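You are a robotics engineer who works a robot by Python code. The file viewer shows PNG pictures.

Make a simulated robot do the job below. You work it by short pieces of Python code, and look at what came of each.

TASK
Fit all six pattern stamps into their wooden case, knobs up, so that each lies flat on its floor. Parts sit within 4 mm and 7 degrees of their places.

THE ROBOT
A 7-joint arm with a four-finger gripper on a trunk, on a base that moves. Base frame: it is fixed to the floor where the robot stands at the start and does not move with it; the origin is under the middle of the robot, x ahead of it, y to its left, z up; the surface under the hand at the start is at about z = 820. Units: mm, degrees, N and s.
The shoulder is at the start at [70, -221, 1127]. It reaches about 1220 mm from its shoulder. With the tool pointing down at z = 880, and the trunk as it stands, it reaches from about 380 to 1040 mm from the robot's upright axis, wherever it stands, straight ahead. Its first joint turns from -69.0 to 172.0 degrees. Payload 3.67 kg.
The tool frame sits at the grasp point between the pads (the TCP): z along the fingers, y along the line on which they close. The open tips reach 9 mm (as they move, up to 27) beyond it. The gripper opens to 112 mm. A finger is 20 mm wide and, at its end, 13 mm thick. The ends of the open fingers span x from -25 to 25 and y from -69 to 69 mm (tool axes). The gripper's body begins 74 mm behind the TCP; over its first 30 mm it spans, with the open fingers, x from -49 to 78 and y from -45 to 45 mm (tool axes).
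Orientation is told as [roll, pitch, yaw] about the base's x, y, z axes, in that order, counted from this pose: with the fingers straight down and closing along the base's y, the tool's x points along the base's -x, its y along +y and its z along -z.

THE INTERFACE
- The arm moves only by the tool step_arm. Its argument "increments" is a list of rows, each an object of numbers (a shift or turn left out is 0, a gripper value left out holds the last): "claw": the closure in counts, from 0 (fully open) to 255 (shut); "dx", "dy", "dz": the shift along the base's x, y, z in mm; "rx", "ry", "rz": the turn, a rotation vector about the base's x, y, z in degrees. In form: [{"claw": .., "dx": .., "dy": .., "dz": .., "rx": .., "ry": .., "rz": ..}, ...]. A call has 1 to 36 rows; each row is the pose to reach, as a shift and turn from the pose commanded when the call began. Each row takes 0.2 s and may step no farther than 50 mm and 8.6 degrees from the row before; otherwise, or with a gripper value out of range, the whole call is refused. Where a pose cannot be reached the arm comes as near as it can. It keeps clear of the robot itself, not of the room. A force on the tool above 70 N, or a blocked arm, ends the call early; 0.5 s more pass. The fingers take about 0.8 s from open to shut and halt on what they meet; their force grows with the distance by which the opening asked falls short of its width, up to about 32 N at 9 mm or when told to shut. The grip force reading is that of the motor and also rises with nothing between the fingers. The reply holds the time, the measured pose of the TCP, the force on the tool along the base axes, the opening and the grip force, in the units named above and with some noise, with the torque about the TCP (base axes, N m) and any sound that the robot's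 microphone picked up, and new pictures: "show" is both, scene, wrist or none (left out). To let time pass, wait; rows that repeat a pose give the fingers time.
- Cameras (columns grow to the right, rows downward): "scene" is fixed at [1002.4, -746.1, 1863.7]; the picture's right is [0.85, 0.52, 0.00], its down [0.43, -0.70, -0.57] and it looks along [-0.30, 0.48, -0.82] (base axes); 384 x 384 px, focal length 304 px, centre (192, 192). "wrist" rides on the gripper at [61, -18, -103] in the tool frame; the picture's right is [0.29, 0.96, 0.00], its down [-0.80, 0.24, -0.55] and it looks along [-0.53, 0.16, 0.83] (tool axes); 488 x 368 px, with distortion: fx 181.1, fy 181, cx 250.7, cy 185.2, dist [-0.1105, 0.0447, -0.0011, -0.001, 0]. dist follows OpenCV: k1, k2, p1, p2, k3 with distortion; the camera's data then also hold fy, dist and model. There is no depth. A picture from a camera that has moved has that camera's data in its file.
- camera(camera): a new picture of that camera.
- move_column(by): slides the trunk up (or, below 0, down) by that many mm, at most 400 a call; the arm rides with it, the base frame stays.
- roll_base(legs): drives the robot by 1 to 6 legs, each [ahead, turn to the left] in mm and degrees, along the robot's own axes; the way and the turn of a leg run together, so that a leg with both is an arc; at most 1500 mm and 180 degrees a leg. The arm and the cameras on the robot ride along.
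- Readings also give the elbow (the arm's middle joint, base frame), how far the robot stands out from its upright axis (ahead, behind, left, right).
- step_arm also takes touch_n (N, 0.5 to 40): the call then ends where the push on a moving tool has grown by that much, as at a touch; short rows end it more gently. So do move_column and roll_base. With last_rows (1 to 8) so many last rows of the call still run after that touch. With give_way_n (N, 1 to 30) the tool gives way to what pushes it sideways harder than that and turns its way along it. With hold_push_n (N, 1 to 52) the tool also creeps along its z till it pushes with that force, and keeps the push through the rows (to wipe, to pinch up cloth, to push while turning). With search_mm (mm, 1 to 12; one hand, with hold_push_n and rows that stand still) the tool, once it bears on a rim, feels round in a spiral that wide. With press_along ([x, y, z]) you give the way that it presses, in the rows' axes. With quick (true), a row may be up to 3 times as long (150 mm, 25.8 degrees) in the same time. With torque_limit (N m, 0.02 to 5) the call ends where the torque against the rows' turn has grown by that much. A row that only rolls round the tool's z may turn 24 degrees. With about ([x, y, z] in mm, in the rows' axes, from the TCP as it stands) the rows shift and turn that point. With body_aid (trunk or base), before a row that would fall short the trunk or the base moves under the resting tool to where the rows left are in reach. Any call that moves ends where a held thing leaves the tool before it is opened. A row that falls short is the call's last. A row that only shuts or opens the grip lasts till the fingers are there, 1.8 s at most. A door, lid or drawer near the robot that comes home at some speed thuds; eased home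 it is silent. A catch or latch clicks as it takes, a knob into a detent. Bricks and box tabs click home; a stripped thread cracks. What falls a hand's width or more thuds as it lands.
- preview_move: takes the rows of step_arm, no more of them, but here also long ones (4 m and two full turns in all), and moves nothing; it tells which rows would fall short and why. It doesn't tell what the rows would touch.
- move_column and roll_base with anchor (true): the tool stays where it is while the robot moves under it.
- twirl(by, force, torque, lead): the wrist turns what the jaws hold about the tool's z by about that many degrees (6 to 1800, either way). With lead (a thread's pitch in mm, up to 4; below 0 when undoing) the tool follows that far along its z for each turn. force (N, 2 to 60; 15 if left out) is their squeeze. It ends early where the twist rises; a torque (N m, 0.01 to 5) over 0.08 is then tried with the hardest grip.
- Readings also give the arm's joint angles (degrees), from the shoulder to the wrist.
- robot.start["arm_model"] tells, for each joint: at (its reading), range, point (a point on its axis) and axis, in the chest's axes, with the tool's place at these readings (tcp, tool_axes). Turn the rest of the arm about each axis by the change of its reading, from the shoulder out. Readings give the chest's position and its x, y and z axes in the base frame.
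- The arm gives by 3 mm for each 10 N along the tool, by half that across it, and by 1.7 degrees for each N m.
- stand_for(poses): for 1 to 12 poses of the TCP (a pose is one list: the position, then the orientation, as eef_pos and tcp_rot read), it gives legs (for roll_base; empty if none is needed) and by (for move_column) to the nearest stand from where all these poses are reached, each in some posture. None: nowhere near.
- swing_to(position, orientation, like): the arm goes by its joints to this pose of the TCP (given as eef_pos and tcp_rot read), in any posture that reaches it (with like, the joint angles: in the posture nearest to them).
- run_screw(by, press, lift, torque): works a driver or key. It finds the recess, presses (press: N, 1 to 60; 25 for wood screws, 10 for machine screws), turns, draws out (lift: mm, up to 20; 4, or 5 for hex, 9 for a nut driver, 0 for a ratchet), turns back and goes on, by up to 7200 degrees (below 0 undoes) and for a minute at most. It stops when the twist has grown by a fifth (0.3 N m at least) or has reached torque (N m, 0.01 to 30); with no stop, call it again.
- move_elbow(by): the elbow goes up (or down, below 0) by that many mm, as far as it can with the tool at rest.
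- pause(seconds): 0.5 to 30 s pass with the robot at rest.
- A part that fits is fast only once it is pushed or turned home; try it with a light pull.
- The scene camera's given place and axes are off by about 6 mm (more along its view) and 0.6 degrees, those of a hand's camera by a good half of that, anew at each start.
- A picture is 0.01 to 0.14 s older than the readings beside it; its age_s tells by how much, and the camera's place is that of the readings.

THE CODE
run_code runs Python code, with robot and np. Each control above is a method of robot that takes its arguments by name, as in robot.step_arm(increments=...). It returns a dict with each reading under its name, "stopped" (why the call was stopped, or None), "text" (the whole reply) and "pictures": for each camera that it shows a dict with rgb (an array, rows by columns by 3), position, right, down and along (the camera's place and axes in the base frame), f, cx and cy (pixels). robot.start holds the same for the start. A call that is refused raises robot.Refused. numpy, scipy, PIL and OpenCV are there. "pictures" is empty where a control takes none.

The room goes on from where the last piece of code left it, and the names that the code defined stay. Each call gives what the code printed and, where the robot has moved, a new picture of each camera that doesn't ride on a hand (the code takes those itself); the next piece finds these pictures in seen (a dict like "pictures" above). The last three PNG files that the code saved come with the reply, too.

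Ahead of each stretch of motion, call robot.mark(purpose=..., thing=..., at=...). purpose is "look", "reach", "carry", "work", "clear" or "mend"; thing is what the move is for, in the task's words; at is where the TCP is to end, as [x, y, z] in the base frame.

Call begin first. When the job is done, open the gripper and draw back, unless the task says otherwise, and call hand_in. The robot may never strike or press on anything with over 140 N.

Request:
begin()

```text
The code runs in /workdir/runs/start0.
t: 0.0
eef_pos: [610.8, -177.0, 1066.5]
tcp_rot: [0.0, 0.0, 0.0]
contact_force: [-0.8, 0.1, -0.1]
ft_torque: [-0.01, 0.02, 0.0]
width: 112.1
grasp_force: 0.1
joint angles: [162.0, 7.5, 10.5, 119.8, -14.7, -44.5, 18.4]
elbow: [262.2, -284.0, 1607.8]
trunk travel left (down, up): [-575.0, 265.0]
robot x, y, heading: [-5.2, -3.1, -0.1]
stands out: [676.0, 280.0, 300.0, 353.0]
chest position: [0.2, -1.2, 1126.4]
chest axes: [[1.0, 0.0, -0.0001], [0.0, 1.0, 0.0003], [0.0001, -0.0003, 1.0]]
at 0 s; pictures: scene
```

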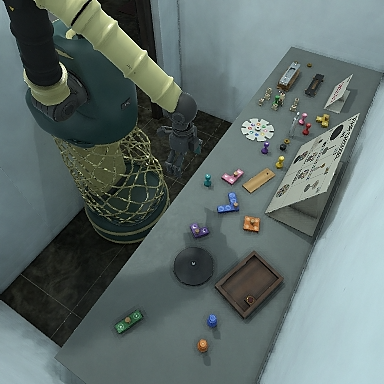

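```python
from PIL import Image
import cv2, json
print(robot.start.keys())
print(robot.start['text'])
print(robot.start['arm_model'])
def save(p, name, s=3, crop=None):
    a = p['rgb'] if isinstance(p, dict) else p
    if crop is not None:
        a = a[crop[1]:crop[3], crop[0]:crop[2]]
    Image.fromarray(a).resize((int(a.shape[1]*s), int(a.shape[0]*s)), Image.LANCZOS).save(name)
r = robot.camera(camera='scene')
sc0 = r['pictures']['scene']
print({k:v for k,v in sc0.items() if k!='rgb'})
save(sc0,'scene.png',3)
r = robot.camera(camera='wrist')
w0 = r['pictures']['wrist']
print({k:v for k,v in w0.items() if k!='rgb'})
save(w0,'wrist.png',2.5)
print(r['text'])
```

```text
dict_keys(['stopped', 'text', 't', 'eef_pos', 'tcp_rot', 'contact_force', 'ft_torque', 'width', 'grasp_force', 'joint angles', 'elbow', 'trunk travel left (down, up)', 'robot x, y, heading', 'stands out', 'chest position', 'chest axes', 'pictures', 'arm_model'])
t: 0.0
eef_pos: [610.8, -177.0, 1066.5]
tcp_rot: [0.0, 0.0, 0.0]
contact_force: [-0.8, 0.1, -0.1]
ft_torque: [-0.01, 0.02, 0.0]
width: 112.1
grasp_force: 0.1
joint angles: [162.0, 7.5, 10.5, 119.8, -14.7, -44.5, 18.4]
elbow: [262.2, -284.0, 1607.8]
trunk travel left (down, up): [-575.0, 265.0]
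robot x, y, heading: [-5.2, -3.1, -0.1]
stands out: [676.0, 280.0, 300.0, 353.0]
chest position: [0.2, -1.2, 1126.4]
chest axes: [[1.0, 0.0, -0.0001], [0.0, 1.0, 0.0003], [0.0001, -0.0003, 1.0]]
{'at': [161.96, 7.51, 10.47, 119.8, -14.75, -44.5, 18.37], 'range': [[-66.0, 170.0], [-23.0, 147.0], [-147.0, 147.0], [2.0, 144.0], [-164.0, 164.0], [-115.0, 115.0], [-172.0, 172.0]], 'point': [[69.8, -135.8, 0.1], [69.8, -221.1, 0.2], [117.7, -241.5, 147.2], [263.9, -282.4, 480.1], [392.9, -249.3, 395.3], [610.1, -177.1, 162.6], [610.1, -177.1, 107.6]], 'axis': [[0.0, -1.0, 0.0003], [0.9509, -0.0001, -0.3095], [0.3069, -0.1304, 0.9428], [-0.1331, 0.975, 0.1782], [0.6652, 0.2211, -0.7131], [0.3157, -0.9489, 0.0003], [0.0003, -0.0002, -1.0]], 'slides': [False, False, False, False, False, False, False], 'tcp': [610.1, -177.1, -58.9], 'tool_axes': [[-1.0, -0.0005, -0.0003], [-0.0005, 1.0, -0.0002], [0.0003, -0.0002, -1.0]]}
{'position': array([1002.4, -746.1, 1863.7]), 'right': array([0.8525, 0.5228, 0.    ]), 'down': array([ 0.4304, -0.7018, -0.5676]), 'along': array([-0.2967,  0.4838, -0.8233]), 'f': 303.6, 'cx': 192.0, 'cy': 192.0, 'age_s': 0.027}
{'position': array([ 548. , -198.7, 1170.2]), 'right': array([-0.288 ,  0.9577, -0.    ]), 'down': array([0.797 , 0.2396, 0.5543]), 'along': array([ 0.5309,  0.1596, -0.8322]), 'f': 181.1, 'cx': 250.7, 'cy': 185.2, 'fy': 181.0, 'dist': array([-0.1105,  0.0447, -0.0011, -0.001 ,  0.    ]), 'model': 'radial', 'age_s': 0.033}
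taken
at 0 s; pictures: scene.png, wrist.png
```

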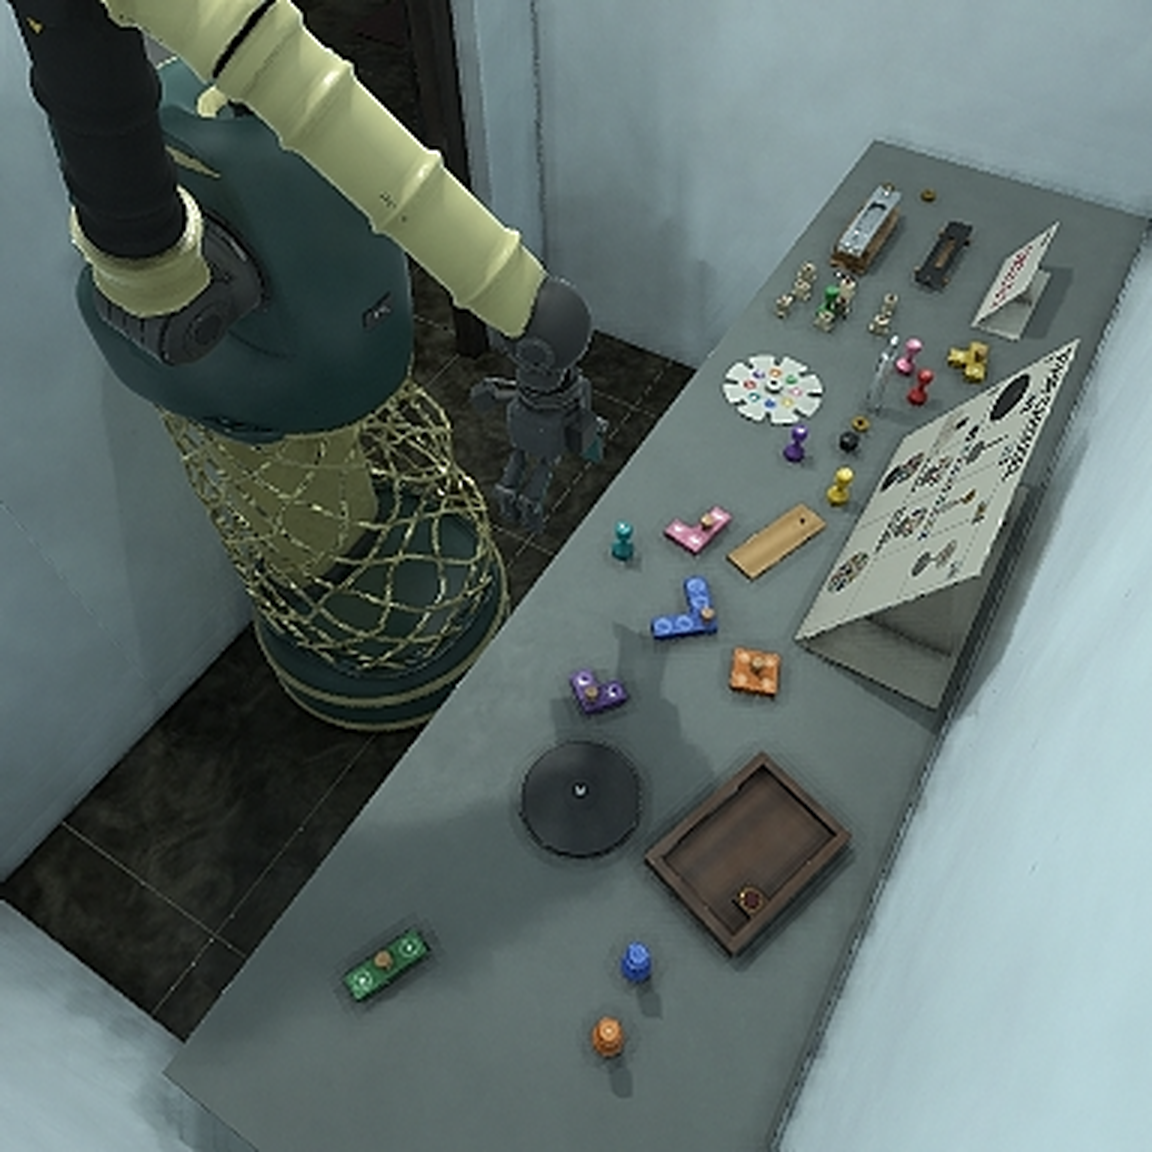

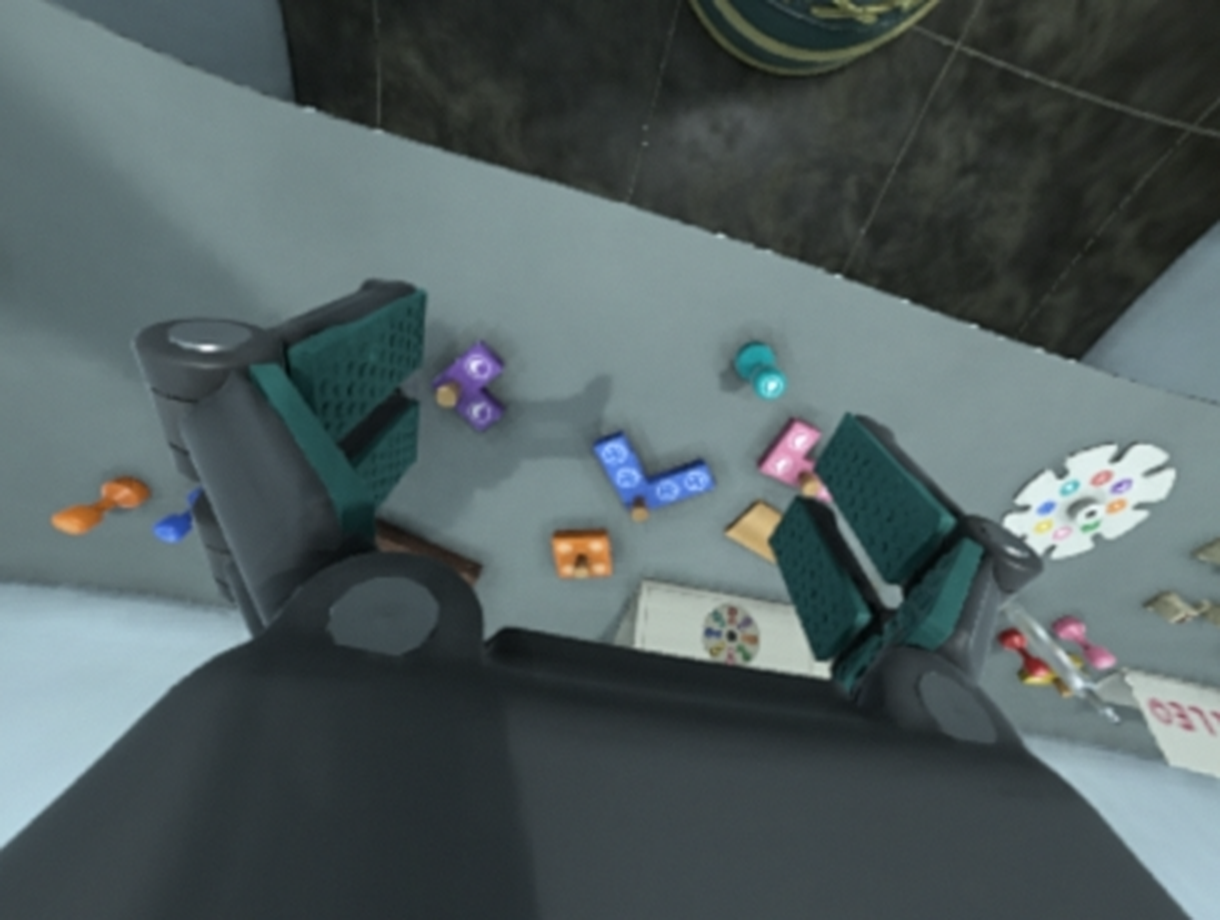

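```python
def avgpic(cam, n=8):
    ps=[robot.camera(camera=cam)['pictures'][cam] for _ in range(n)]
    p=dict(ps[-1]); p['rgb']=np.mean([q['rgb'].astype(float) for q in ps],0).round().astype(np.uint8)
    for k in ('position','right','down','along'):
        p[k]=np.mean([q[k] for q in ps],0)
    return p
def project(p, X):
    X=np.asarray(X,float); d=X-p['position']
    z=d@p['along']; x=(d@p['right'])/z; y=(d@p['down'])/z
    if 'dist' in p:
        k1,k2,p1,p2,k3=p['dist']; r2=x*x+y*y; f=1+k1*r2+k2*r2**2+k3*r2**3
        x,y=x*f+2*p1*x*y+p2*(r2+2*x*x), y*f+p1*(r2+2*y*y)+2*p2*x*y
    return np.stack([p['f']*x+p['cx'], p.get('fy',p['f'])*y+p['cy']],-1)
def ray(p,uv):
    uv=np.asarray(uv,float)
    x=(uv[...,0]-p['cx'])/p['f']; y=(uv[...,1]-p['cy'])/p.get('fy',p['f'])
    if 'dist' in p:
        k1,k2,p1,p2,k3=p['dist']; x0,y0=x.copy(),y.copy()
        for _ in range(30):
            r2=x*x+y*y; f=1+k1*r2+k2*r2**2+k3*r2**3
            x,y=(x0-(2*p1*x*y+p2*(r2+2*x*x)))/f,(y0-(p1*(r2+2*y*y)+2*p2*x*y))/f
    return x[...,None]*p['right']+y[...,None]*p['down']+p['along']
def onz(p,uv,z):
    d=ray(p,uv); t=(z-p['position'][2])/d[...,2]
    return p['position']+t[...,None]*d
def ortho(p, x0,x1,y0,y1,z,s=2.0,grid=50,name=None,gain=1.0):
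    # picture: right=+y, down=+x (view from above)
    xs=np.arange(x0,x1,1/s)+0.5/s; ys=np.arange(y0,y1,1/s)+0.5/s
    Y,X=np.meshgrid(ys,xs)
    uv=project(p,np.stack([X,Y,np.full_like(X,z)],-1)).astype(np.float32)
    im=cv2.remap(p['rgb'],uv[...,0]-0.5,uv[...,1]-0.5,cv2.INTER_CUBIC)
    im=np.clip(im.astype(float)*gain,0,255).astype(np.uint8)
    if grid:
        for x in np.arange(np.ceil(x0/grid)*grid,x1,grid):
            r=int((x-x0)*s); ov=im.copy(); cv2.line(ov,(0,r),(im.shape[1],r),(255,255,0),1); im=cv2.addWeighted(ov,.25,im,.75,0); cv2.putText(im,str(int(x)),(2,r-2),0,0.4,(255,255,0),1)
        for y in np.arange(np.ceil(y0/grid)*grid,y1,grid):
            c=int((y-y0)*s); ov=im.copy(); cv2.line(ov,(c,0),(c,im.shape[0]),(255,255,0),1); im=cv2.addWeighted(ov,.25,im,.75,0); cv2.putText(im,str(int(y)),(c+2,12),0,0.4,(255,255,0),1)
    if name: Image.fromarray(im).save(name)
    return im
sc0=avgpic('scene',12); w0=avgpic('wrist',8)
ortho(sc0,450,1100,-700,100,832,1.7,name='o1.png',gain=1.3)
ortho(sc0,450,1100,-100,700,832,1.7,name='o2.png',gain=1.3)
ortho(w0,450,1100,-700,500,832,1.2,name='o3.png');
```

```text
at 0 s; pictures: o1.png, o2.png, o3.png
```

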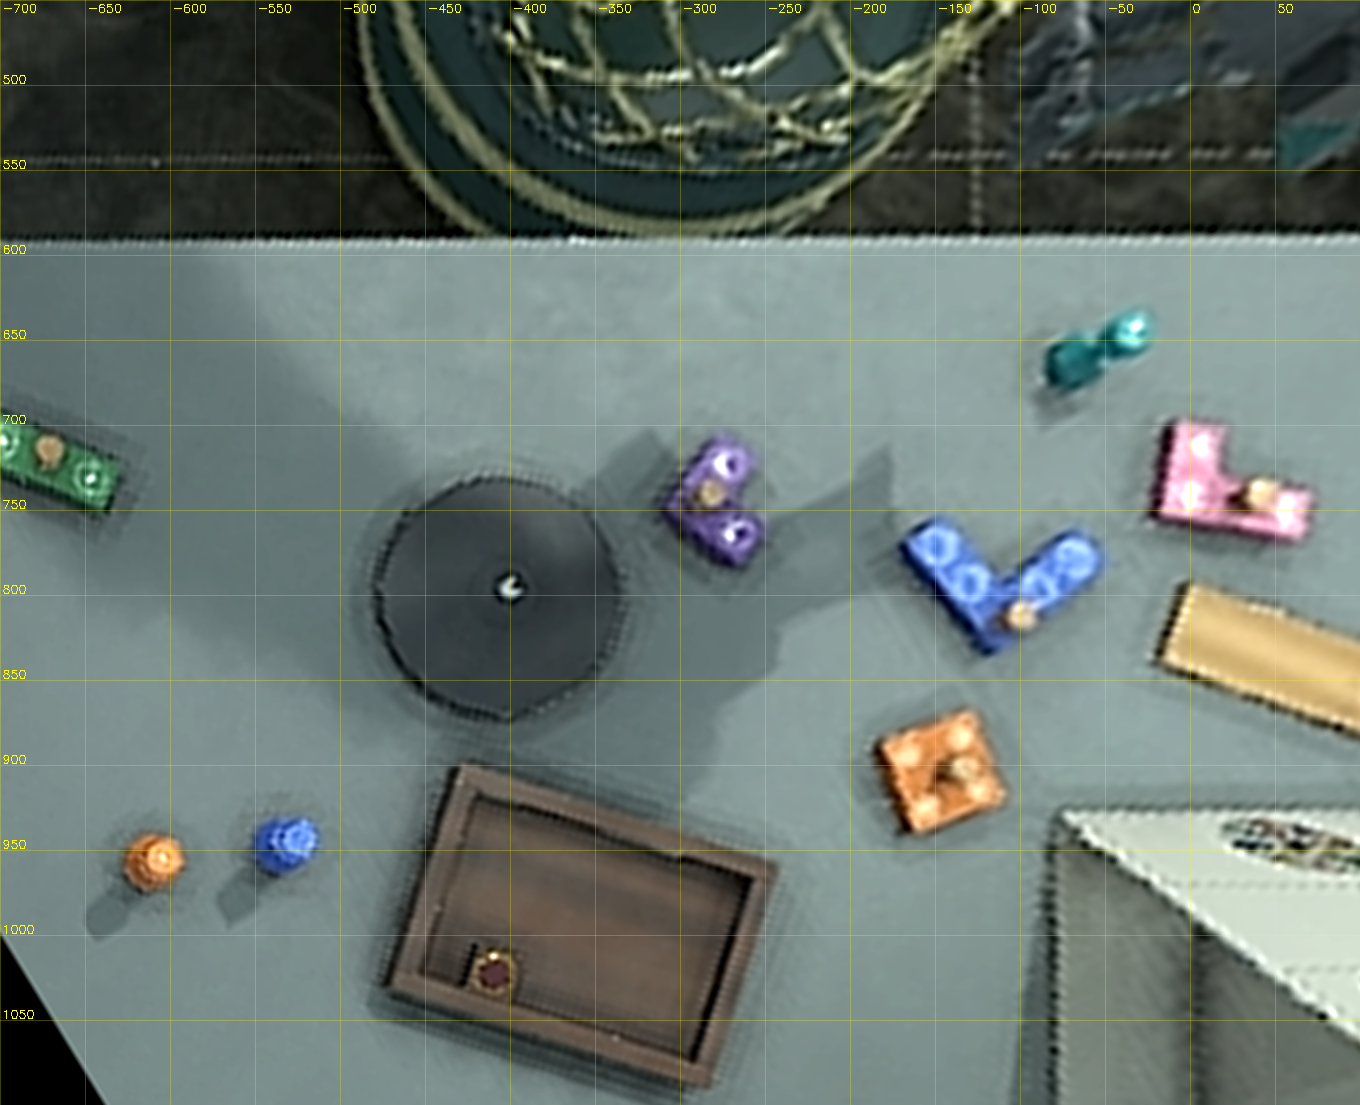

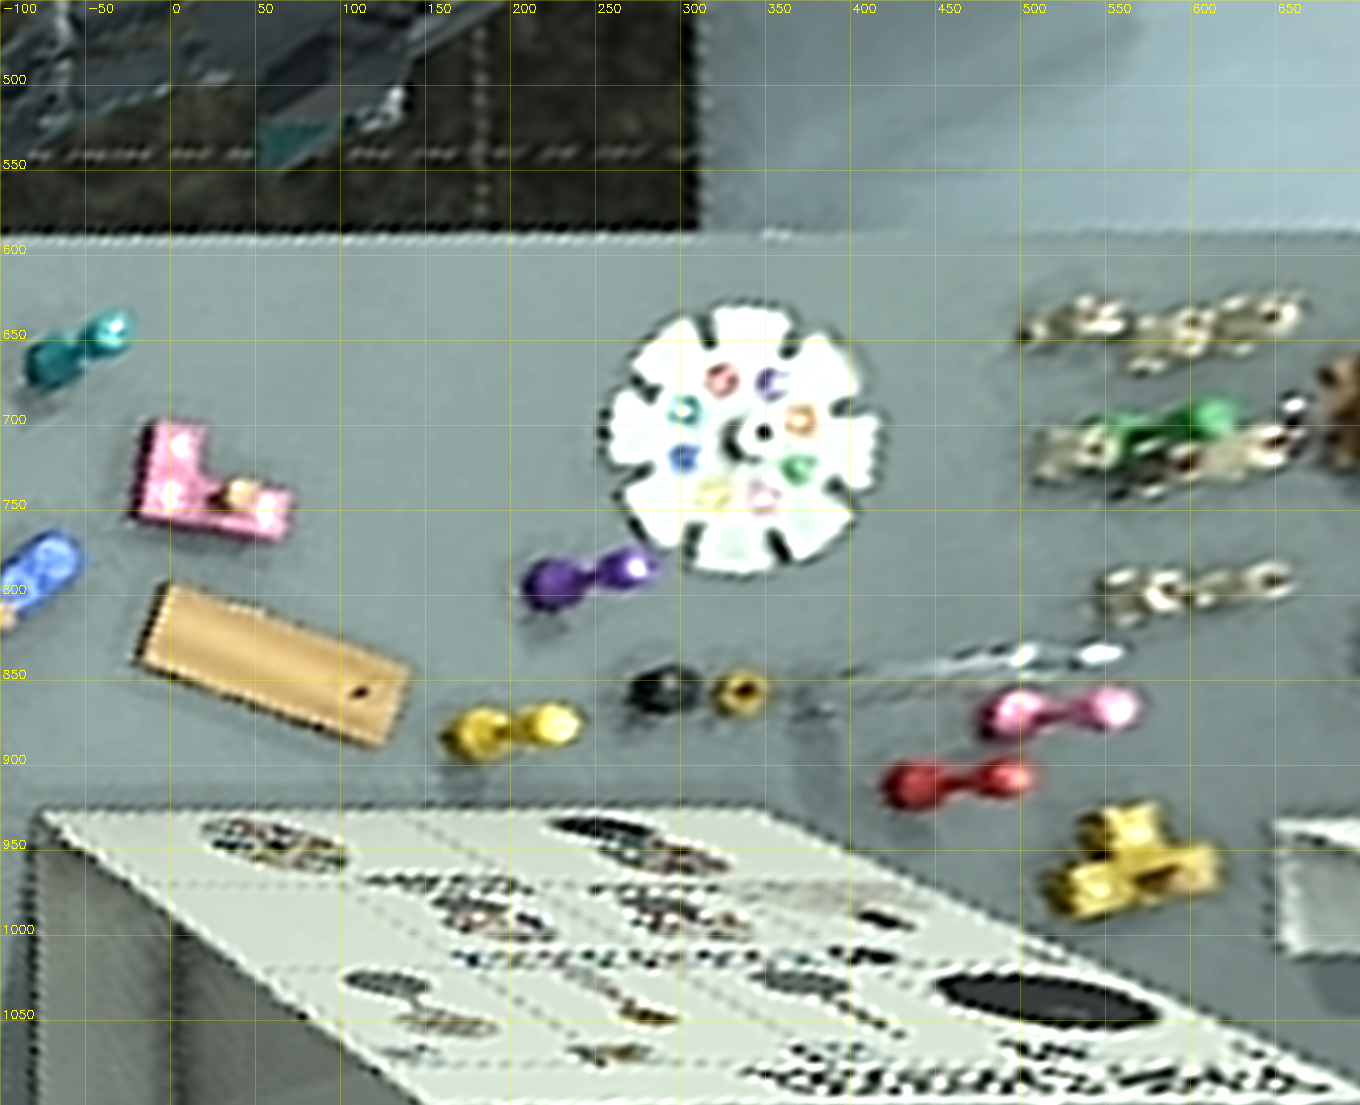

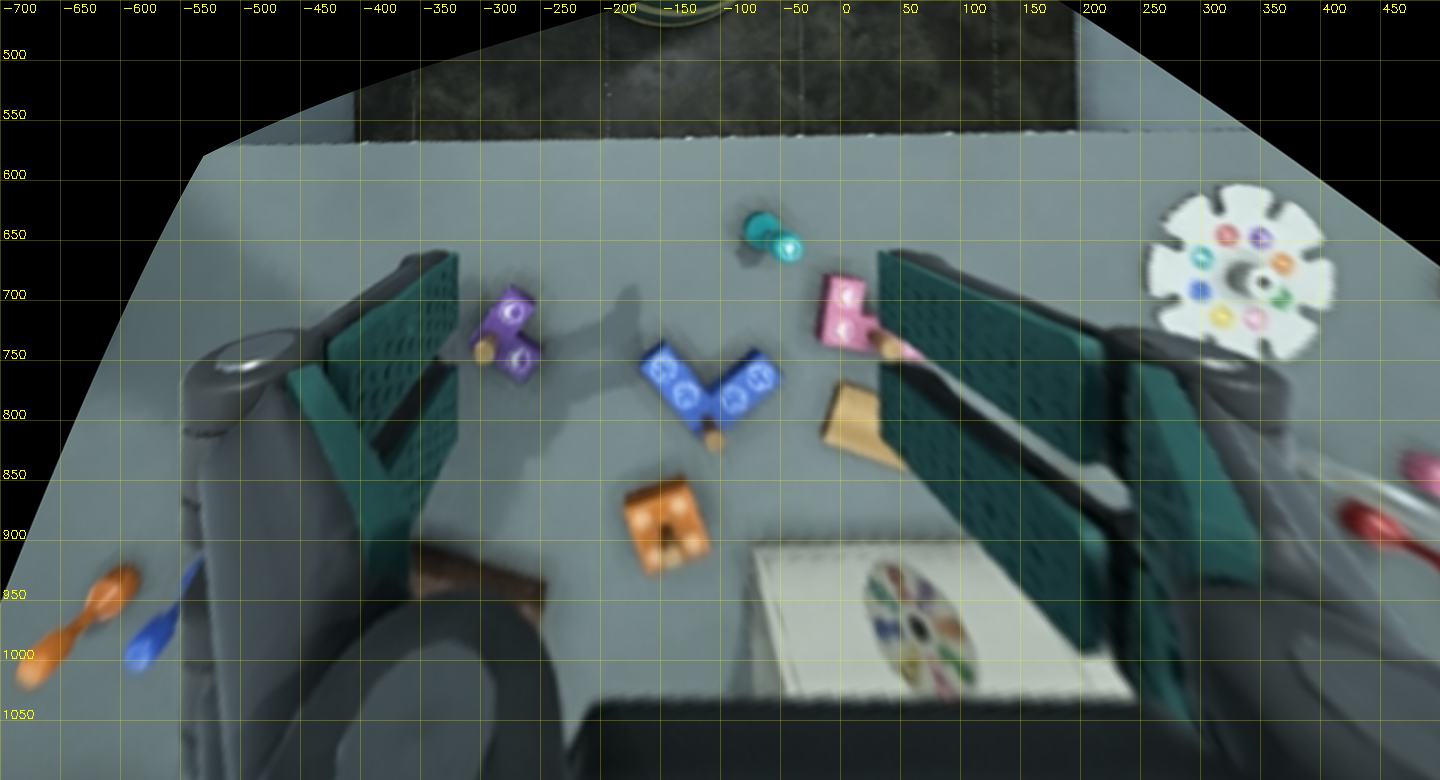

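```python
tiles=[]
for c in [(720,-680),(745,-285),(795,-115),(903,-146),(735,20),(960,560)]:
    tiles.append(ortho(sc0,c[0]-70,c[0]+70,c[1]-70,c[1]+70,830,3,grid=0,gain=1.2))
Image.fromarray(np.vstack([np.hstack(tiles[:3]),np.hstack(tiles[3:])])).save('t1.png')
save(w0,'t2.png',7,crop=(160,120,350,245))
save(sc0,'t3.png',9,crop=(205,240,295,325))
shapes={'green':[(-1,0),(0,0),(1,0)],
'purple':[(0,0),(1,0),(0,1)],
'blue':[(0,0),(1,0),(2,0),(0,1),(0,2)],
'orange':[(-.5,-.5),(.5,-.5),(-.5,.5),(.5,.5)],
'pink':[(0,-1),(0,0),(0,1),(-1,-1)],
'yellow':[(0,-1),(0,0),(0,1),(-1,0)]}
# case cells (i along +x-ish 0..3, j along +y-ish 0..5); pot at (3,1)
def rotc(c,k):
    for _ in range(k%4): c=[(-b,a) for a,b in c]
    return c
plc={}
for n,c in shapes.items():
    L={}
    for k in range(4):
        cc=rotc(c,k); off=0.5 if n=='orange' else 0
        for i in range(4):
            for j in range(6):
                cells=frozenset((int(round(a+i+off)),int(round(b+j+off))) for a,b in cc)
                if all(0<=a<4 and 0<=b<6 and (a,b)!=(3,1) for a,b in cells):
                    L.setdefault(cells,(i+off,j+off,k))
    plc[n]=L
sols=[]
names=list(shapes)
def rec(i,used,cur):
    if i==6: sols.append(dict(cur)); return
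    for cells,v in plc[names[i]].items():
        if not cells&used:
            cur[names[i]]=(cells,v); rec(i+1,used|cells,cur)
rec(0,frozenset(),{})
print(len(sols))
for s in sols:
    g=[['*']*6 for _ in range(4)]
    for n,(cells,v) in s.items():
        for a,b in cells: g[a][b]={'green':'G','purple':'U','blue':'B','orange':'O','pink':'P','yellow':'Y'}[n]
    K=np.array([v[:2] for _,v in s.values()]); D=np.linalg.norm(K[:,None]-K[None],axis=-1)+np.eye(6)*9
    print('\n'.join(''.join(r) for r in g), {n:v for n,(c,v) in s.items()}, D.min().round(2)); print()
```

```text
1
UUOOPP
GUOOPB
GYYYPB
G*YBBB {'green': (2, 0, 0), 'purple': (0, 1, 3), 'blue': (3, 5, 2), 'orange': (0.5, 2.5, 0), 'pink': (1, 4, 3), 'yellow': (2, 2, 2)} 1.58
at 0 s; pictures: t1.png, t2.png, t3.png
```

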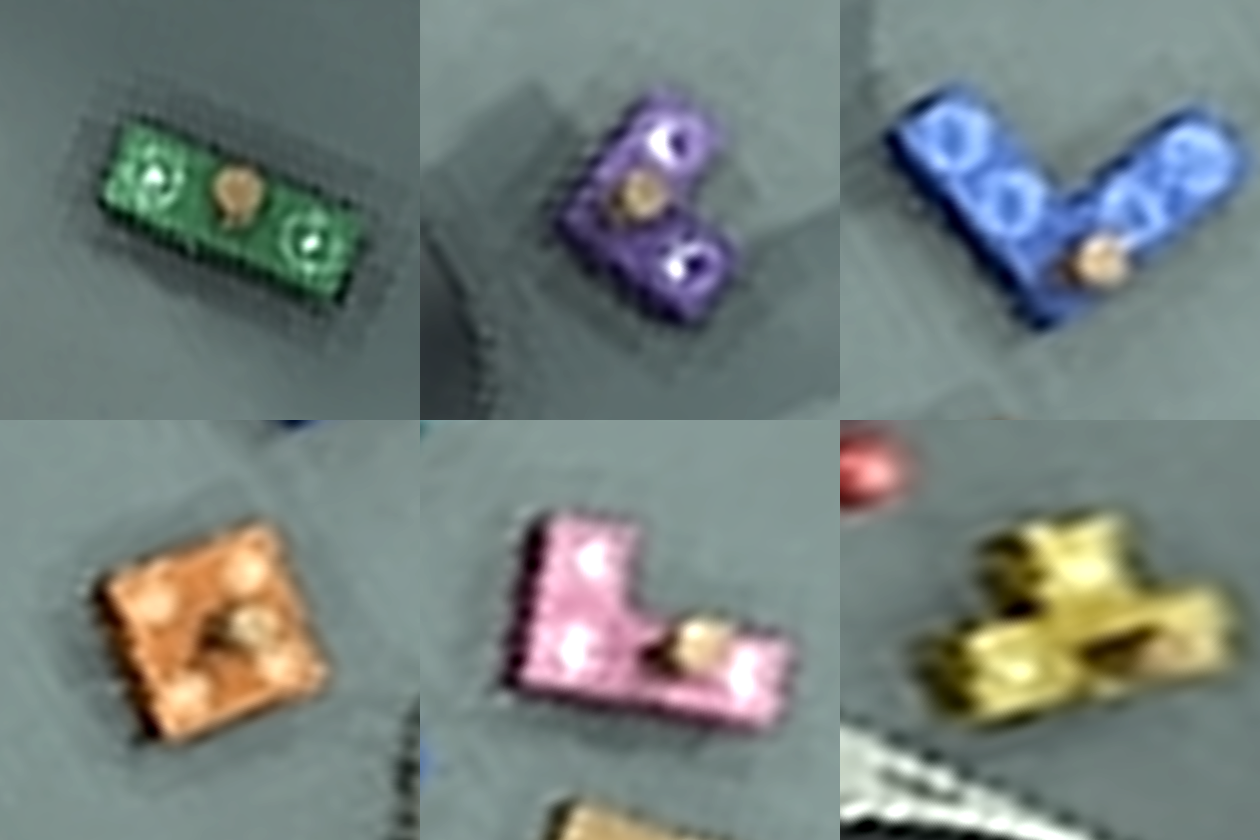

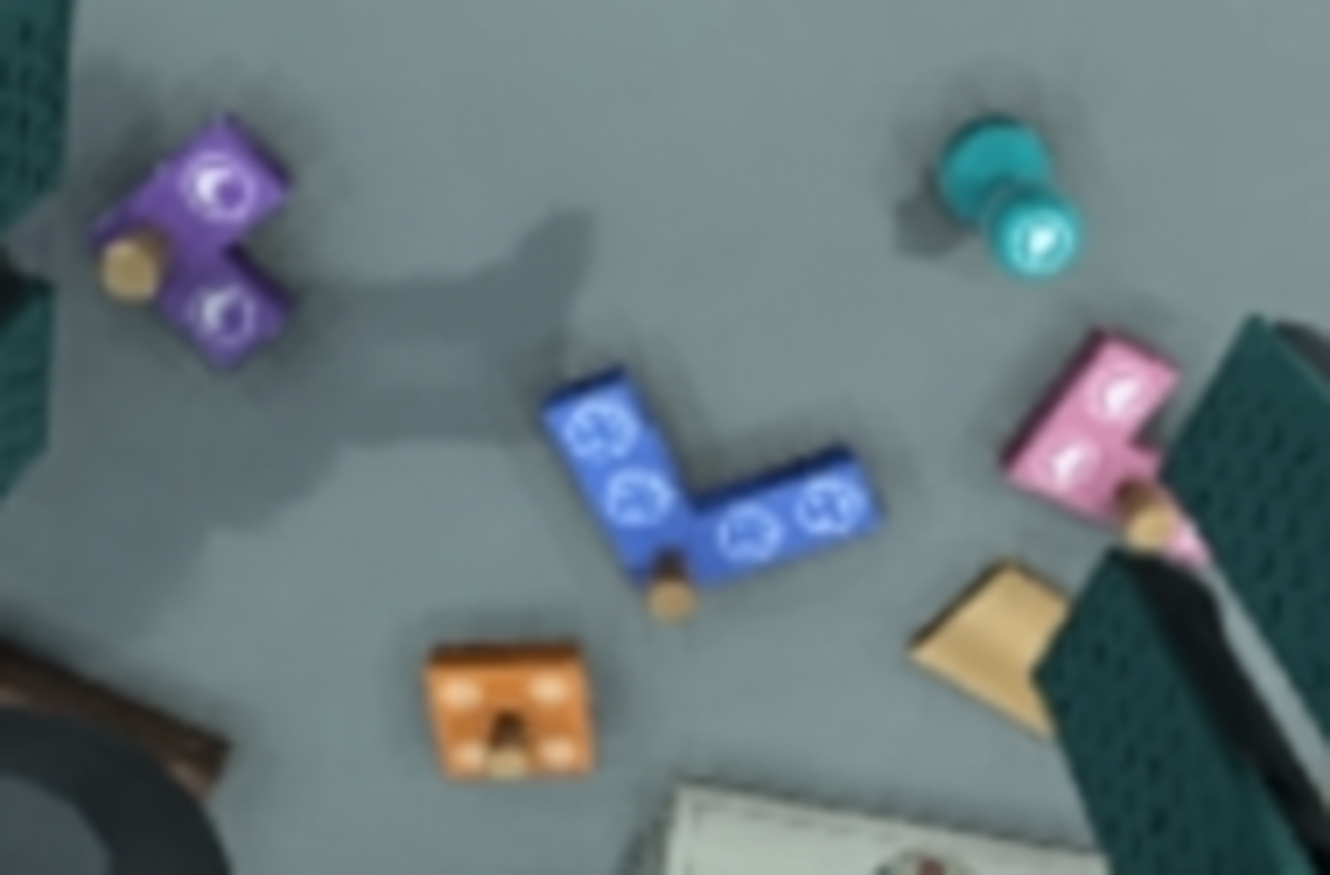

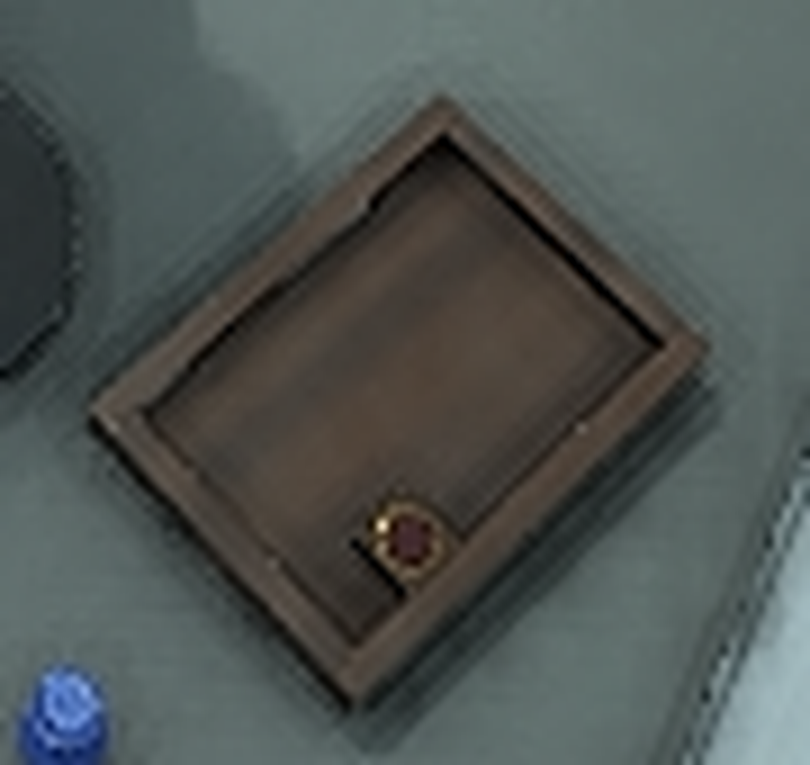

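```python
SOL=sols[0]
poses=[[805,-112,860,0,0,-5],[1050,-300,865,0,0,27],
       [735,-292,860,0,0,80],[930,-385,865,0,0,-78],
       [735,25,860,0,0,45],[985,-315,865,0,0,-54],
       [897,-145,860,0,0,0],[715,-675,860,0,0,40],[975,-435,865,0,0,-45],
       [965,560,860,0,0,-50],[990,-380,865,0,0,100]]
print(robot.stand_for(poses=poses)['text'])
print(robot.stand_for(poses=poses[:9])['text'])
r=robot.camera(camera='wrist'); print(r.keys())
# card corners from the scene picture (3x coords)
for nm,uv in dict(bl=(797,638),br=(905,437),back=(937,710)).items():
    print(nm,onz(sc0,np.array(uv)/3,820).round())
for nm,uv,y in (('tl',(978,577),-72),('tr',(1079,340),362)):
    d=ray(sc0,np.array(uv)/3); t=(y-sc0['position'][1])/d[1]; print(nm,(sc0['position']+t*d).round())
save(sc0,'t3.png',10,crop=(145,85,215,190))
```

```text
legs: [[0.0, 45.0], [318.2, 0.0], [0.0, -30.0]]
by: 0.0
legs: [[150.0, 0.0]]
by: 0.0
dict_keys(['stopped', 'text', 'taken', 'pictures'])
bl [929. -65. 820.]
br [925. 359. 820.]
back [1123.  -70.  820.]
tl [1078.  -72. 1086.]
tr [1075.  362. 1079.]
at 0 s; pictures: scene, t3.png
```

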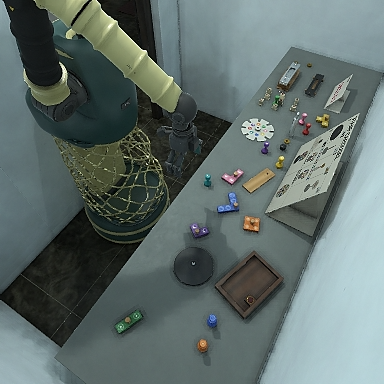

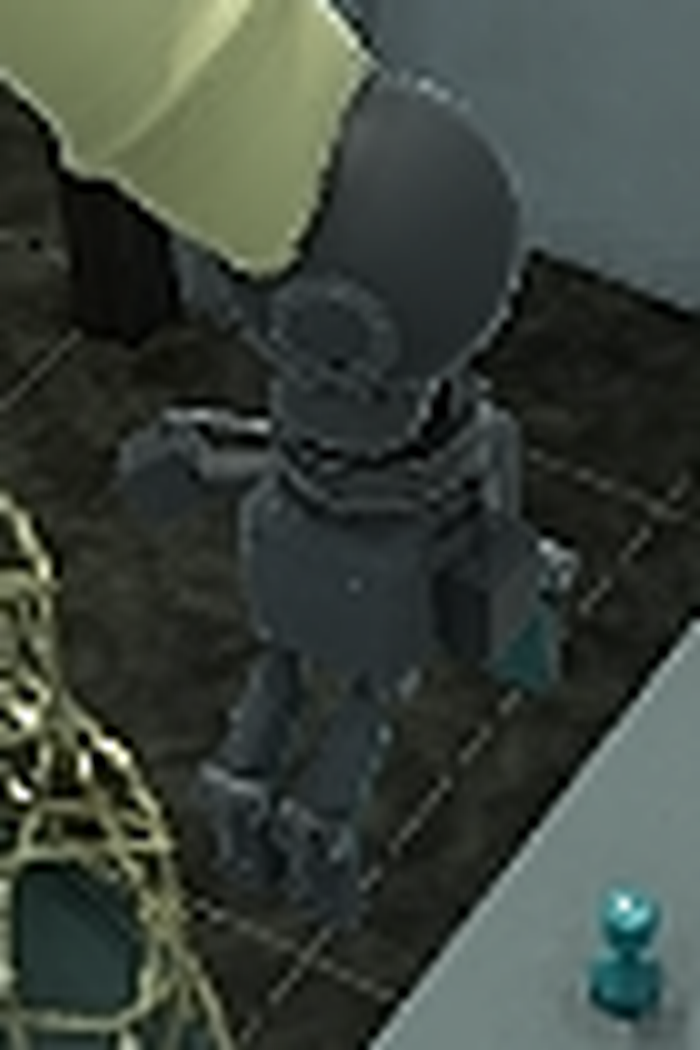

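```python
from scipy.spatial.transform import Rotation as Rot
def Rz(a): return Rot.from_euler('z',a,degrees=True).as_matrix()
def prev_from(stand,seq):
    p0=np.array(robot.start['eef_pos']); rows=[]
    for x,y,z,yaw in seq:
        q=Rz(-stand[2])@(np.array([x,y,z])-np.array([stand[0],stand[1],0]))
        d=q-p0; rows.append(dict(dx=d[0],dy=d[1],dz=d[2],rz=yaw-stand[2]))
    try: return robot.preview_move(increments=rows)['text']
    except robot.Refused as e: return 'REF '+str(e)
seqA=[(805,-112,930,-5),(805,-112,860,-5),(805,-112,930,-5),(1050,-300,930,27),(1050,-300,865,27),(1050,-300,930,27),(735,25,930,45),(735,25,860,45),(735,25,930,45),(985,-315,930,-54),(985,-315,865,-54),(985,-315,930,-54),(735,-292,930,80),(735,-292,860,80),(735,-292,930,80),(930,-385,930,-78),(930,-385,865,-78)]
seqB=[(965,560,1000,-50),(965,560,860,-50),(965,560,1000,-50),(780,350,1020,0),(800,-100,1000,60),(990,-380,930,100),(990,-380,865,100),(990,-380,930,100),(715,-675,930,40),(715,-675,860,40),(715,-675,930,40),(975,-435,930,-45)]
for st in [(190,42,25),(200,35,20),(160,42,30)]:
    print(st); print(prev_from(st,seqA)); print(prev_from(st,seqB))
```

```text
(190, 42, 25)
every row is in reach
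every row is in reach
(200, 35, 20)
every row is in reach
every row is in reach
(160, 42, 30)
every row is in reach
every row is in reach
at 0 s; pictures: scene
```

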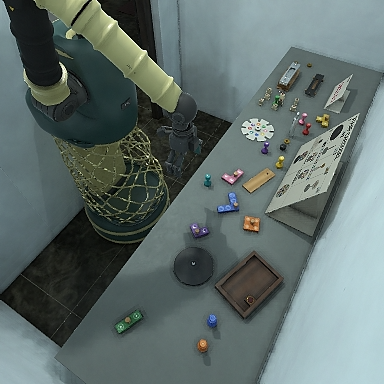

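```python
LOG=[]   # wrist pictures with the readings that go with them
def snap(r,tag,n=6):
    p=avgpic('wrist',n); p['eef']=np.array(r['eef_pos'],float); p['rot']=np.array(r['tcp_rot'],float); p['tag']=tag; p['width']=r['width']
    LOG.append(p); return p
w0['eef']=np.array(robot.start['eef_pos']); w0['rot']=np.array(robot.start['tcp_rot']); w0['tag']='start'; w0['width']=112; LOG.append(w0)
robot.mark(purpose='reach',thing='blue pattern stamp',at=[825,100,1066])
r=robot.roll_base(legs=[[195,22]])
print(r['text'])
p=snap(r,'after roll')
print({k:v for k,v in p.items() if k!='rgb'})
save(p,'wrist.png',2.5)
```

```text
t: 2.1
eef_pos: [825.1, 97.7, 1068.2]
tcp_rot: [0.0, 0.0, 21.8]
contact_force: [0.0, -0.4, -0.3]
ft_torque: [0.01, 0.0, -0.02]
width: 112.1
grasp_force: 0.2
joint angles: [162.0, 7.5, 10.5, 119.8, -14.7, -44.5, 18.3]
elbow: [543.3, -131.1, 1605.1]
trunk travel left (down, up): [-575.0, 265.0]
robot x, y, heading: [190.6, 32.0, 21.8]
stands out: [676.0, 280.0, 300.0, 354.0]
chest position: [191.9, 34.5, 1126.9]
chest axes: [[0.9288, 0.3706, 0.0003], [-0.3706, 0.9288, 0.0004], [-0.0001, -0.0005, 1.0]]
{'position': array([ 774.5,   57.4, 1172.2]), 'right': array([-6.230e-01,  7.822e-01,  2.000e-04]), 'down': array([0.6511, 0.5185, 0.5544]), 'along': array([ 0.4335,  0.3455, -0.8323]), 'f': 181.1, 'cx': 250.7, 'cy': 185.2, 'fy': 181.0, 'dist': array([-0.1105,  0.0447, -0.0011, -0.001 ,  0.    ]), 'model': 'radial', 'age_s': 0.019, 'eef': array([ 825.1,   97.7, 1068.2]), 'rot': array([ 0. ,  0. , 21.8]), 'tag': 'after roll', 'width': 112.1}
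at 2 s; pictures: scene, wrist.png
```

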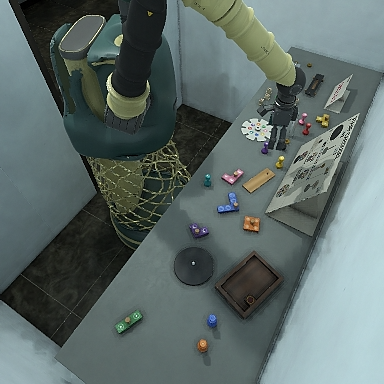

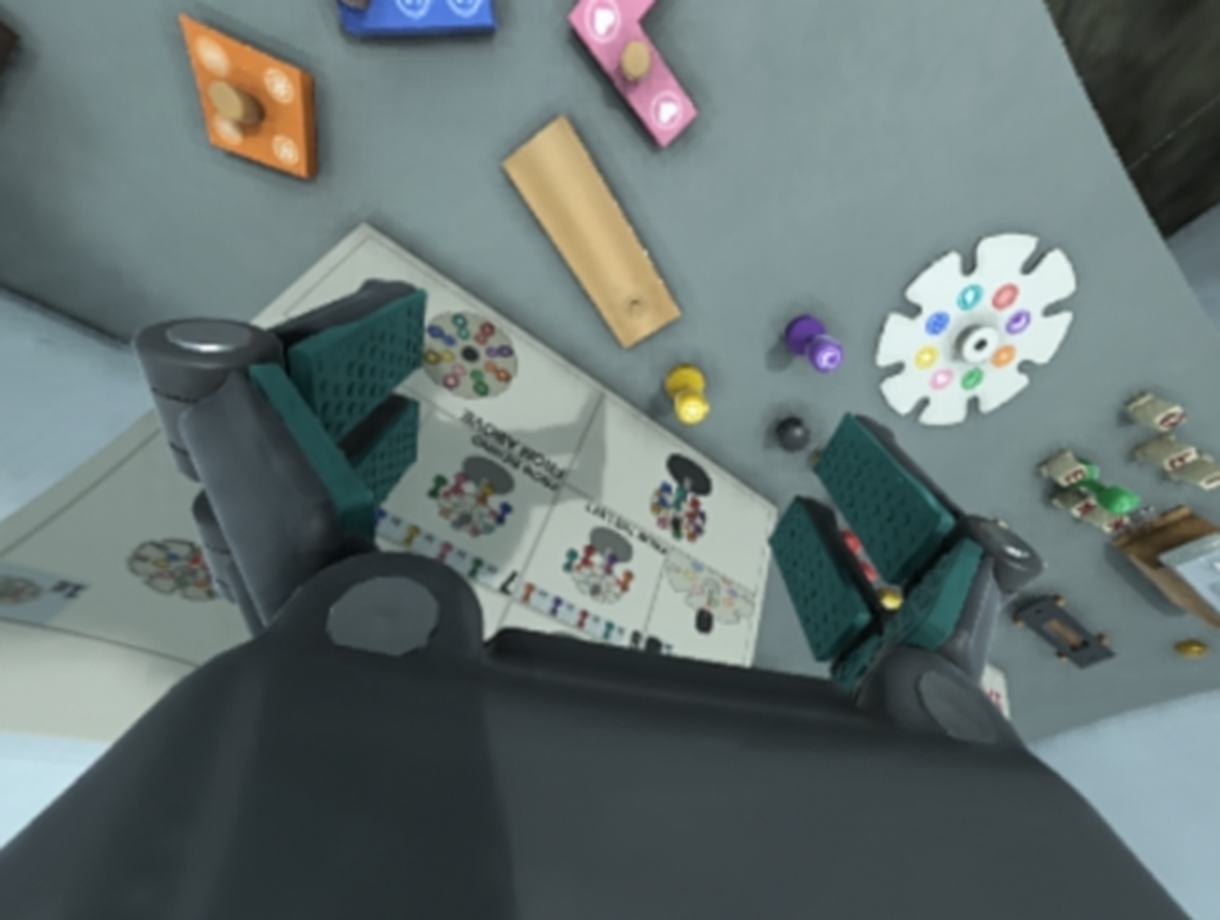

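```python
for i in range(6):
    q=robot.camera(camera='wrist')['pictures']['wrist']; print(q['position'],q['right'],q['along'])
for i in range(4):
    r=robot.preview_move(increments=[dict(dz=-1)]); print(r.keys()); break
for i in range(3):
    r=robot.pause(seconds=0.5); print(r['eef_pos'],r['tcp_rot'],r['chest position'],r['robot x, y, heading'],r['joint angles'],r['contact_force'])
a=ortho(LOG[0],660,960,-220,120,830,3,grid=50); b=ortho(LOG[1],660,960,-220,120,830,3,grid=50)
Image.fromarray(a).save('o1.png'); Image.fromarray(b).save('o2.png')
```

```text
[ 774.5   57.4 1172.2] [-6.230e-01  7.822e-01  2.000e-04] [ 0.4335  0.3455 -0.8323]
[ 774.5   57.4 1172.2] [-6.230e-01  7.822e-01  2.000e-04] [ 0.4335  0.3455 -0.8323]
[ 774.5   57.4 1172.2] [-6.230e-01  7.822e-01  2.000e-04] [ 0.4335  0.3455 -0.8323]
[ 774.5   57.4 1172.2] [-6.230e-01  7.822e-01  2.000e-04] [ 0.4335  0.3455 -0.8323]
[ 774.5   57.4 1172.2] [-6.230e-01  7.822e-01  2.000e-04] [ 0.4335  0.3455 -0.8323]
[ 774.5   57.4 1172.2] [-6.230e-01  7.822e-01  2.000e-04] [ 0.4335  0.3455 -0.8323]
dict_keys(['stopped', 'text', 'every row is in reach', 'pictures'])
[825.0, 98.0, 1067.9] [0.0, 0.0, 21.8] [191.9, 34.7, 1126.9] [190.3, 31.8, 21.8] [162.0, 7.5, 10.5, 119.8, -14.7, -44.5, 18.3] [-0.3, -0.5, -0.4]
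[825.1, 98.1, 1067.8] [0.0, 0.0, 21.8] [192.0, 34.7, 1126.9] [190.3, 31.8, 21.8] [162.0, 7.5, 10.5, 119.8, -14.7, -44.5, 18.3] [0.6, 0.0, 0.4]
[825.1, 98.0, 1067.8] [0.0, 0.0, 21.8] [192.0, 34.7, 1126.9] [190.3, 31.8, 21.8] [162.0, 7.5, 10.5, 119.8, -14.7, -44.5, 18.3] [0.4, -0.3, -0.7]
at 4 s; pictures: scene, o1.png, o2.png
```

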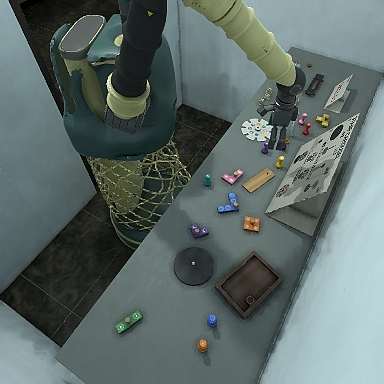

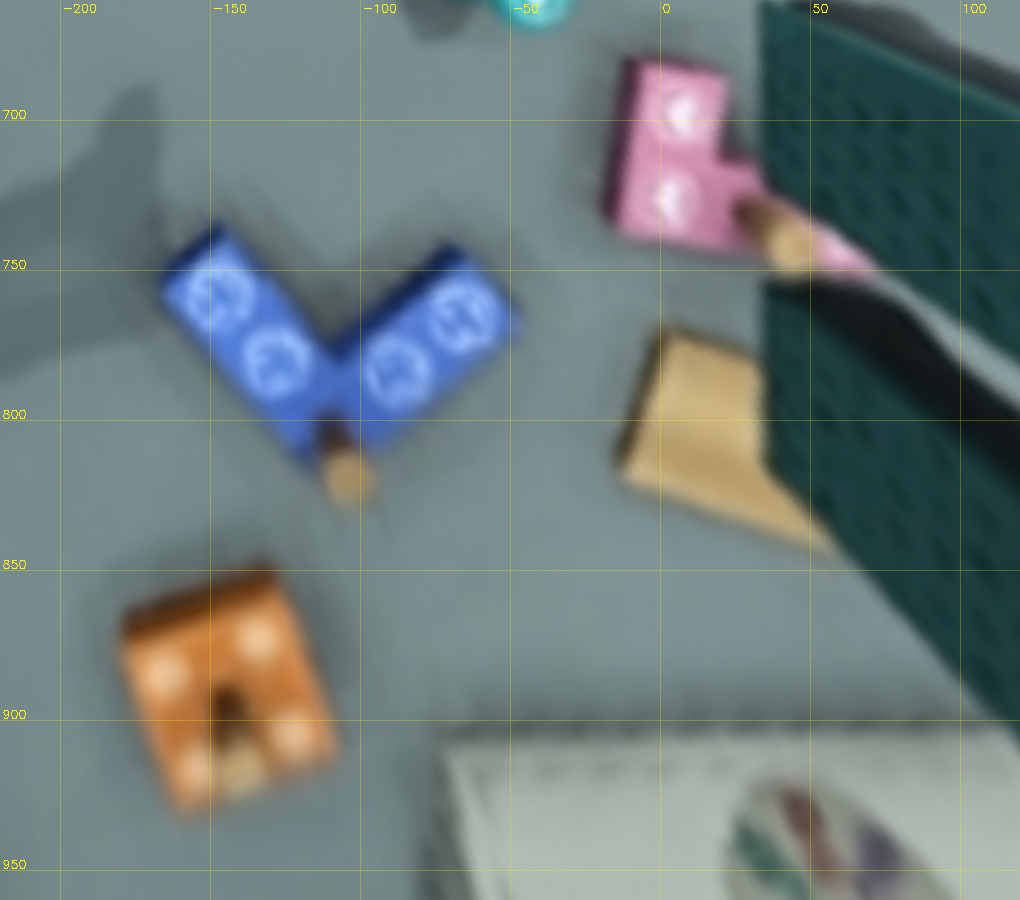

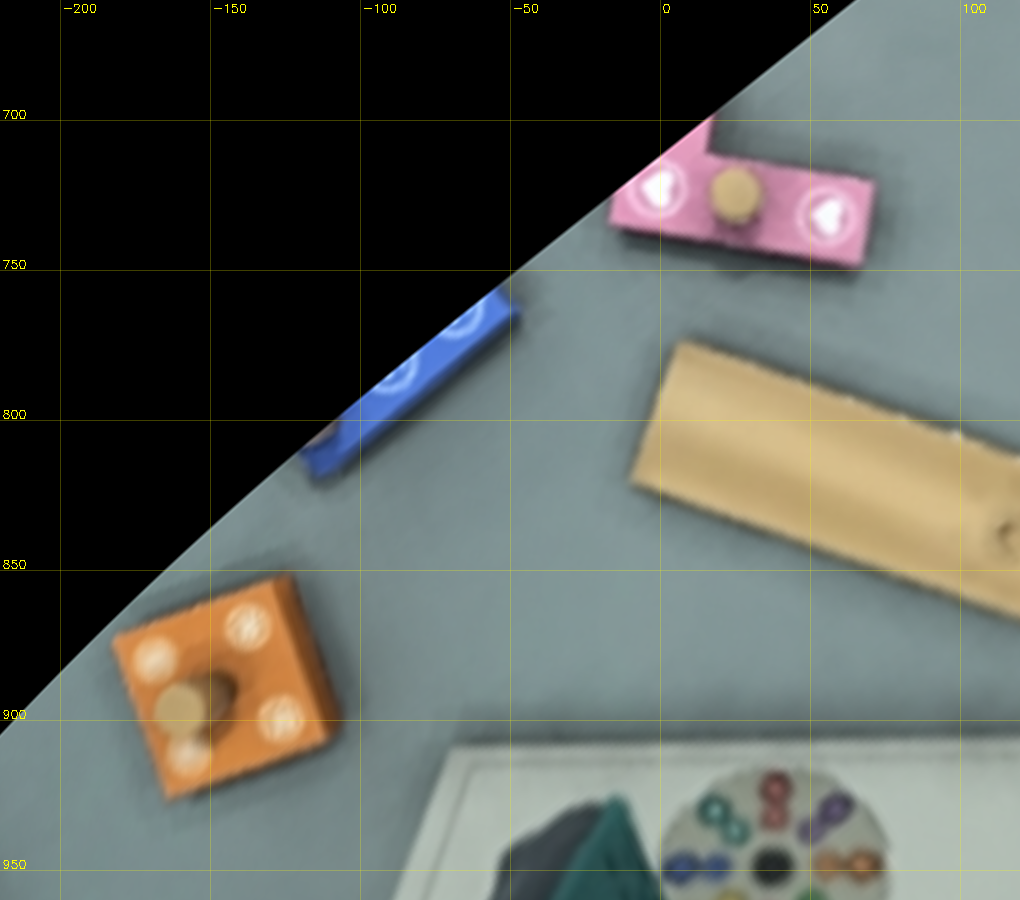

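```python
from scipy.ndimage import gaussian_filter1d
STATE=dict(r=r)
def cur():
    r=STATE['r']; return np.array(list(r['eef_pos'])+[r['tcp_rot'][2]],float)
def mkrows(way,claw=None,claw0=None,v=42.,w=7.8,round_mm=25,start=None,ease=True,clawspan=(0.0,0.8)):
    P=np.array([cur() if start is None else start]+[list(q) for q in way],float)
    seg=np.maximum(np.linalg.norm(np.diff(P[:,:3],axis=0),axis=1)/v,np.abs(np.diff(P[:,3]))/w)+1e-6
    S=np.r_[0,np.cumsum(seg)]; T=S[-1]; N=600
    s=np.linspace(0,T,N); Q=np.stack([np.interp(s,S,P[:,k]) for k in range(4)],1)
    if len(P)>2 and round_mm>0:
        sig=round_mm/v/T*N/2
        pad=np.vstack([2*Q[0]-Q[:0:-1],Q,2*Q[-1]-Q[-2::-1]])
        Q=gaussian_filter1d(pad,sig,axis=0)[N-1:2*N-1]
    n=int(np.ceil(T))+(2 if ease else 0); n=max(n,1)
    if ease:
        sp=np.ones(n); sp[0]=0.45; sp[-1]=0.3
        if n>3: sp[-2]=0.65; sp[1]=0.85
        u=np.cumsum(sp)/sp.sum()
    else: u=np.arange(1,n+1)/n
    rows=[]
    for i,uu in enumerate(u):
        q=np.array([np.interp(uu*T,s,Q[:,k]) for k in range(4)])-P[0]
        row=dict(dx=float(q[0]),dy=float(q[1]),dz=float(q[2]),rz=float(q[3]))
        if claw is not None:
            c0=STATE.get('claw',0) if claw0 is None else claw0
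            f=np.clip((uu-clawspan[0])/(clawspan[1]-clawspan[0]),0,1)
            row['claw']=float(round(c0+(claw-c0)*f))
        rows.append(row)
    return rows
def show(r):
    print({k:r.get(k) for k in ('t','eef_pos','tcp_rot','contact_force','ft_torque','width','grasp_force','stopped','joint angles')})
    ex=[l for l in r['text'].split('\n') if l.split(':')[0] not in ('t','eef_pos','tcp_rot','contact_force','ft_torque','width','grasp_force','joint angles','elbow','trunk travel left (down, up)','robot x, y, heading','stands out','chest position','chest axes')]
    if ex: print(ex)
def step(rows,**kw):
    r=robot.step_arm(increments=rows,**kw); STATE['r']=r
    cl=[x['claw'] for x in rows if 'claw' in x]
    if cl: STATE['claw']=cl[-1]
    show(r); return r
def go(way,claw=None,**kw):
    sk={k:kw.pop(k) for k in list(kw) if k in ('touch_n','last_rows','give_way_n')}
    return step(mkrows(way,claw,**kw),**sk)
robot.mark(purpose='reach',thing='blue pattern stamp',at=[800,-111,865])
r=go([(800,-111,915,-4)],claw=150)
p=snap(r,'hover blue'); print(p['position']); save(p,'wrist.png',2.5)
ortho(p,700,960,-260,60,834,3.5,name='o1.png');
```

```text
{'t': 5.9, 'eef_pos': [798.0, -111.1, 916.7], 'tcp_rot': [0.0, 0.3, -4.0], 'contact_force': [0.1, -0.6, 0.6], 'ft_torque': [-0.01, -0.02, 0.01], 'width': 46.1, 'grasp_force': 0.1, 'stopped': None, 'joint angles': [156.0, 12.8, -13.7, 133.7, -16.0, -20.9, 23.0]}
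["joints allow a turn about the tool's z of: [170.0, -250.0]"]
[ 735.7 -127.3 1018.4]
at 6 s; pictures: scene, wrist.png, o1.png
```

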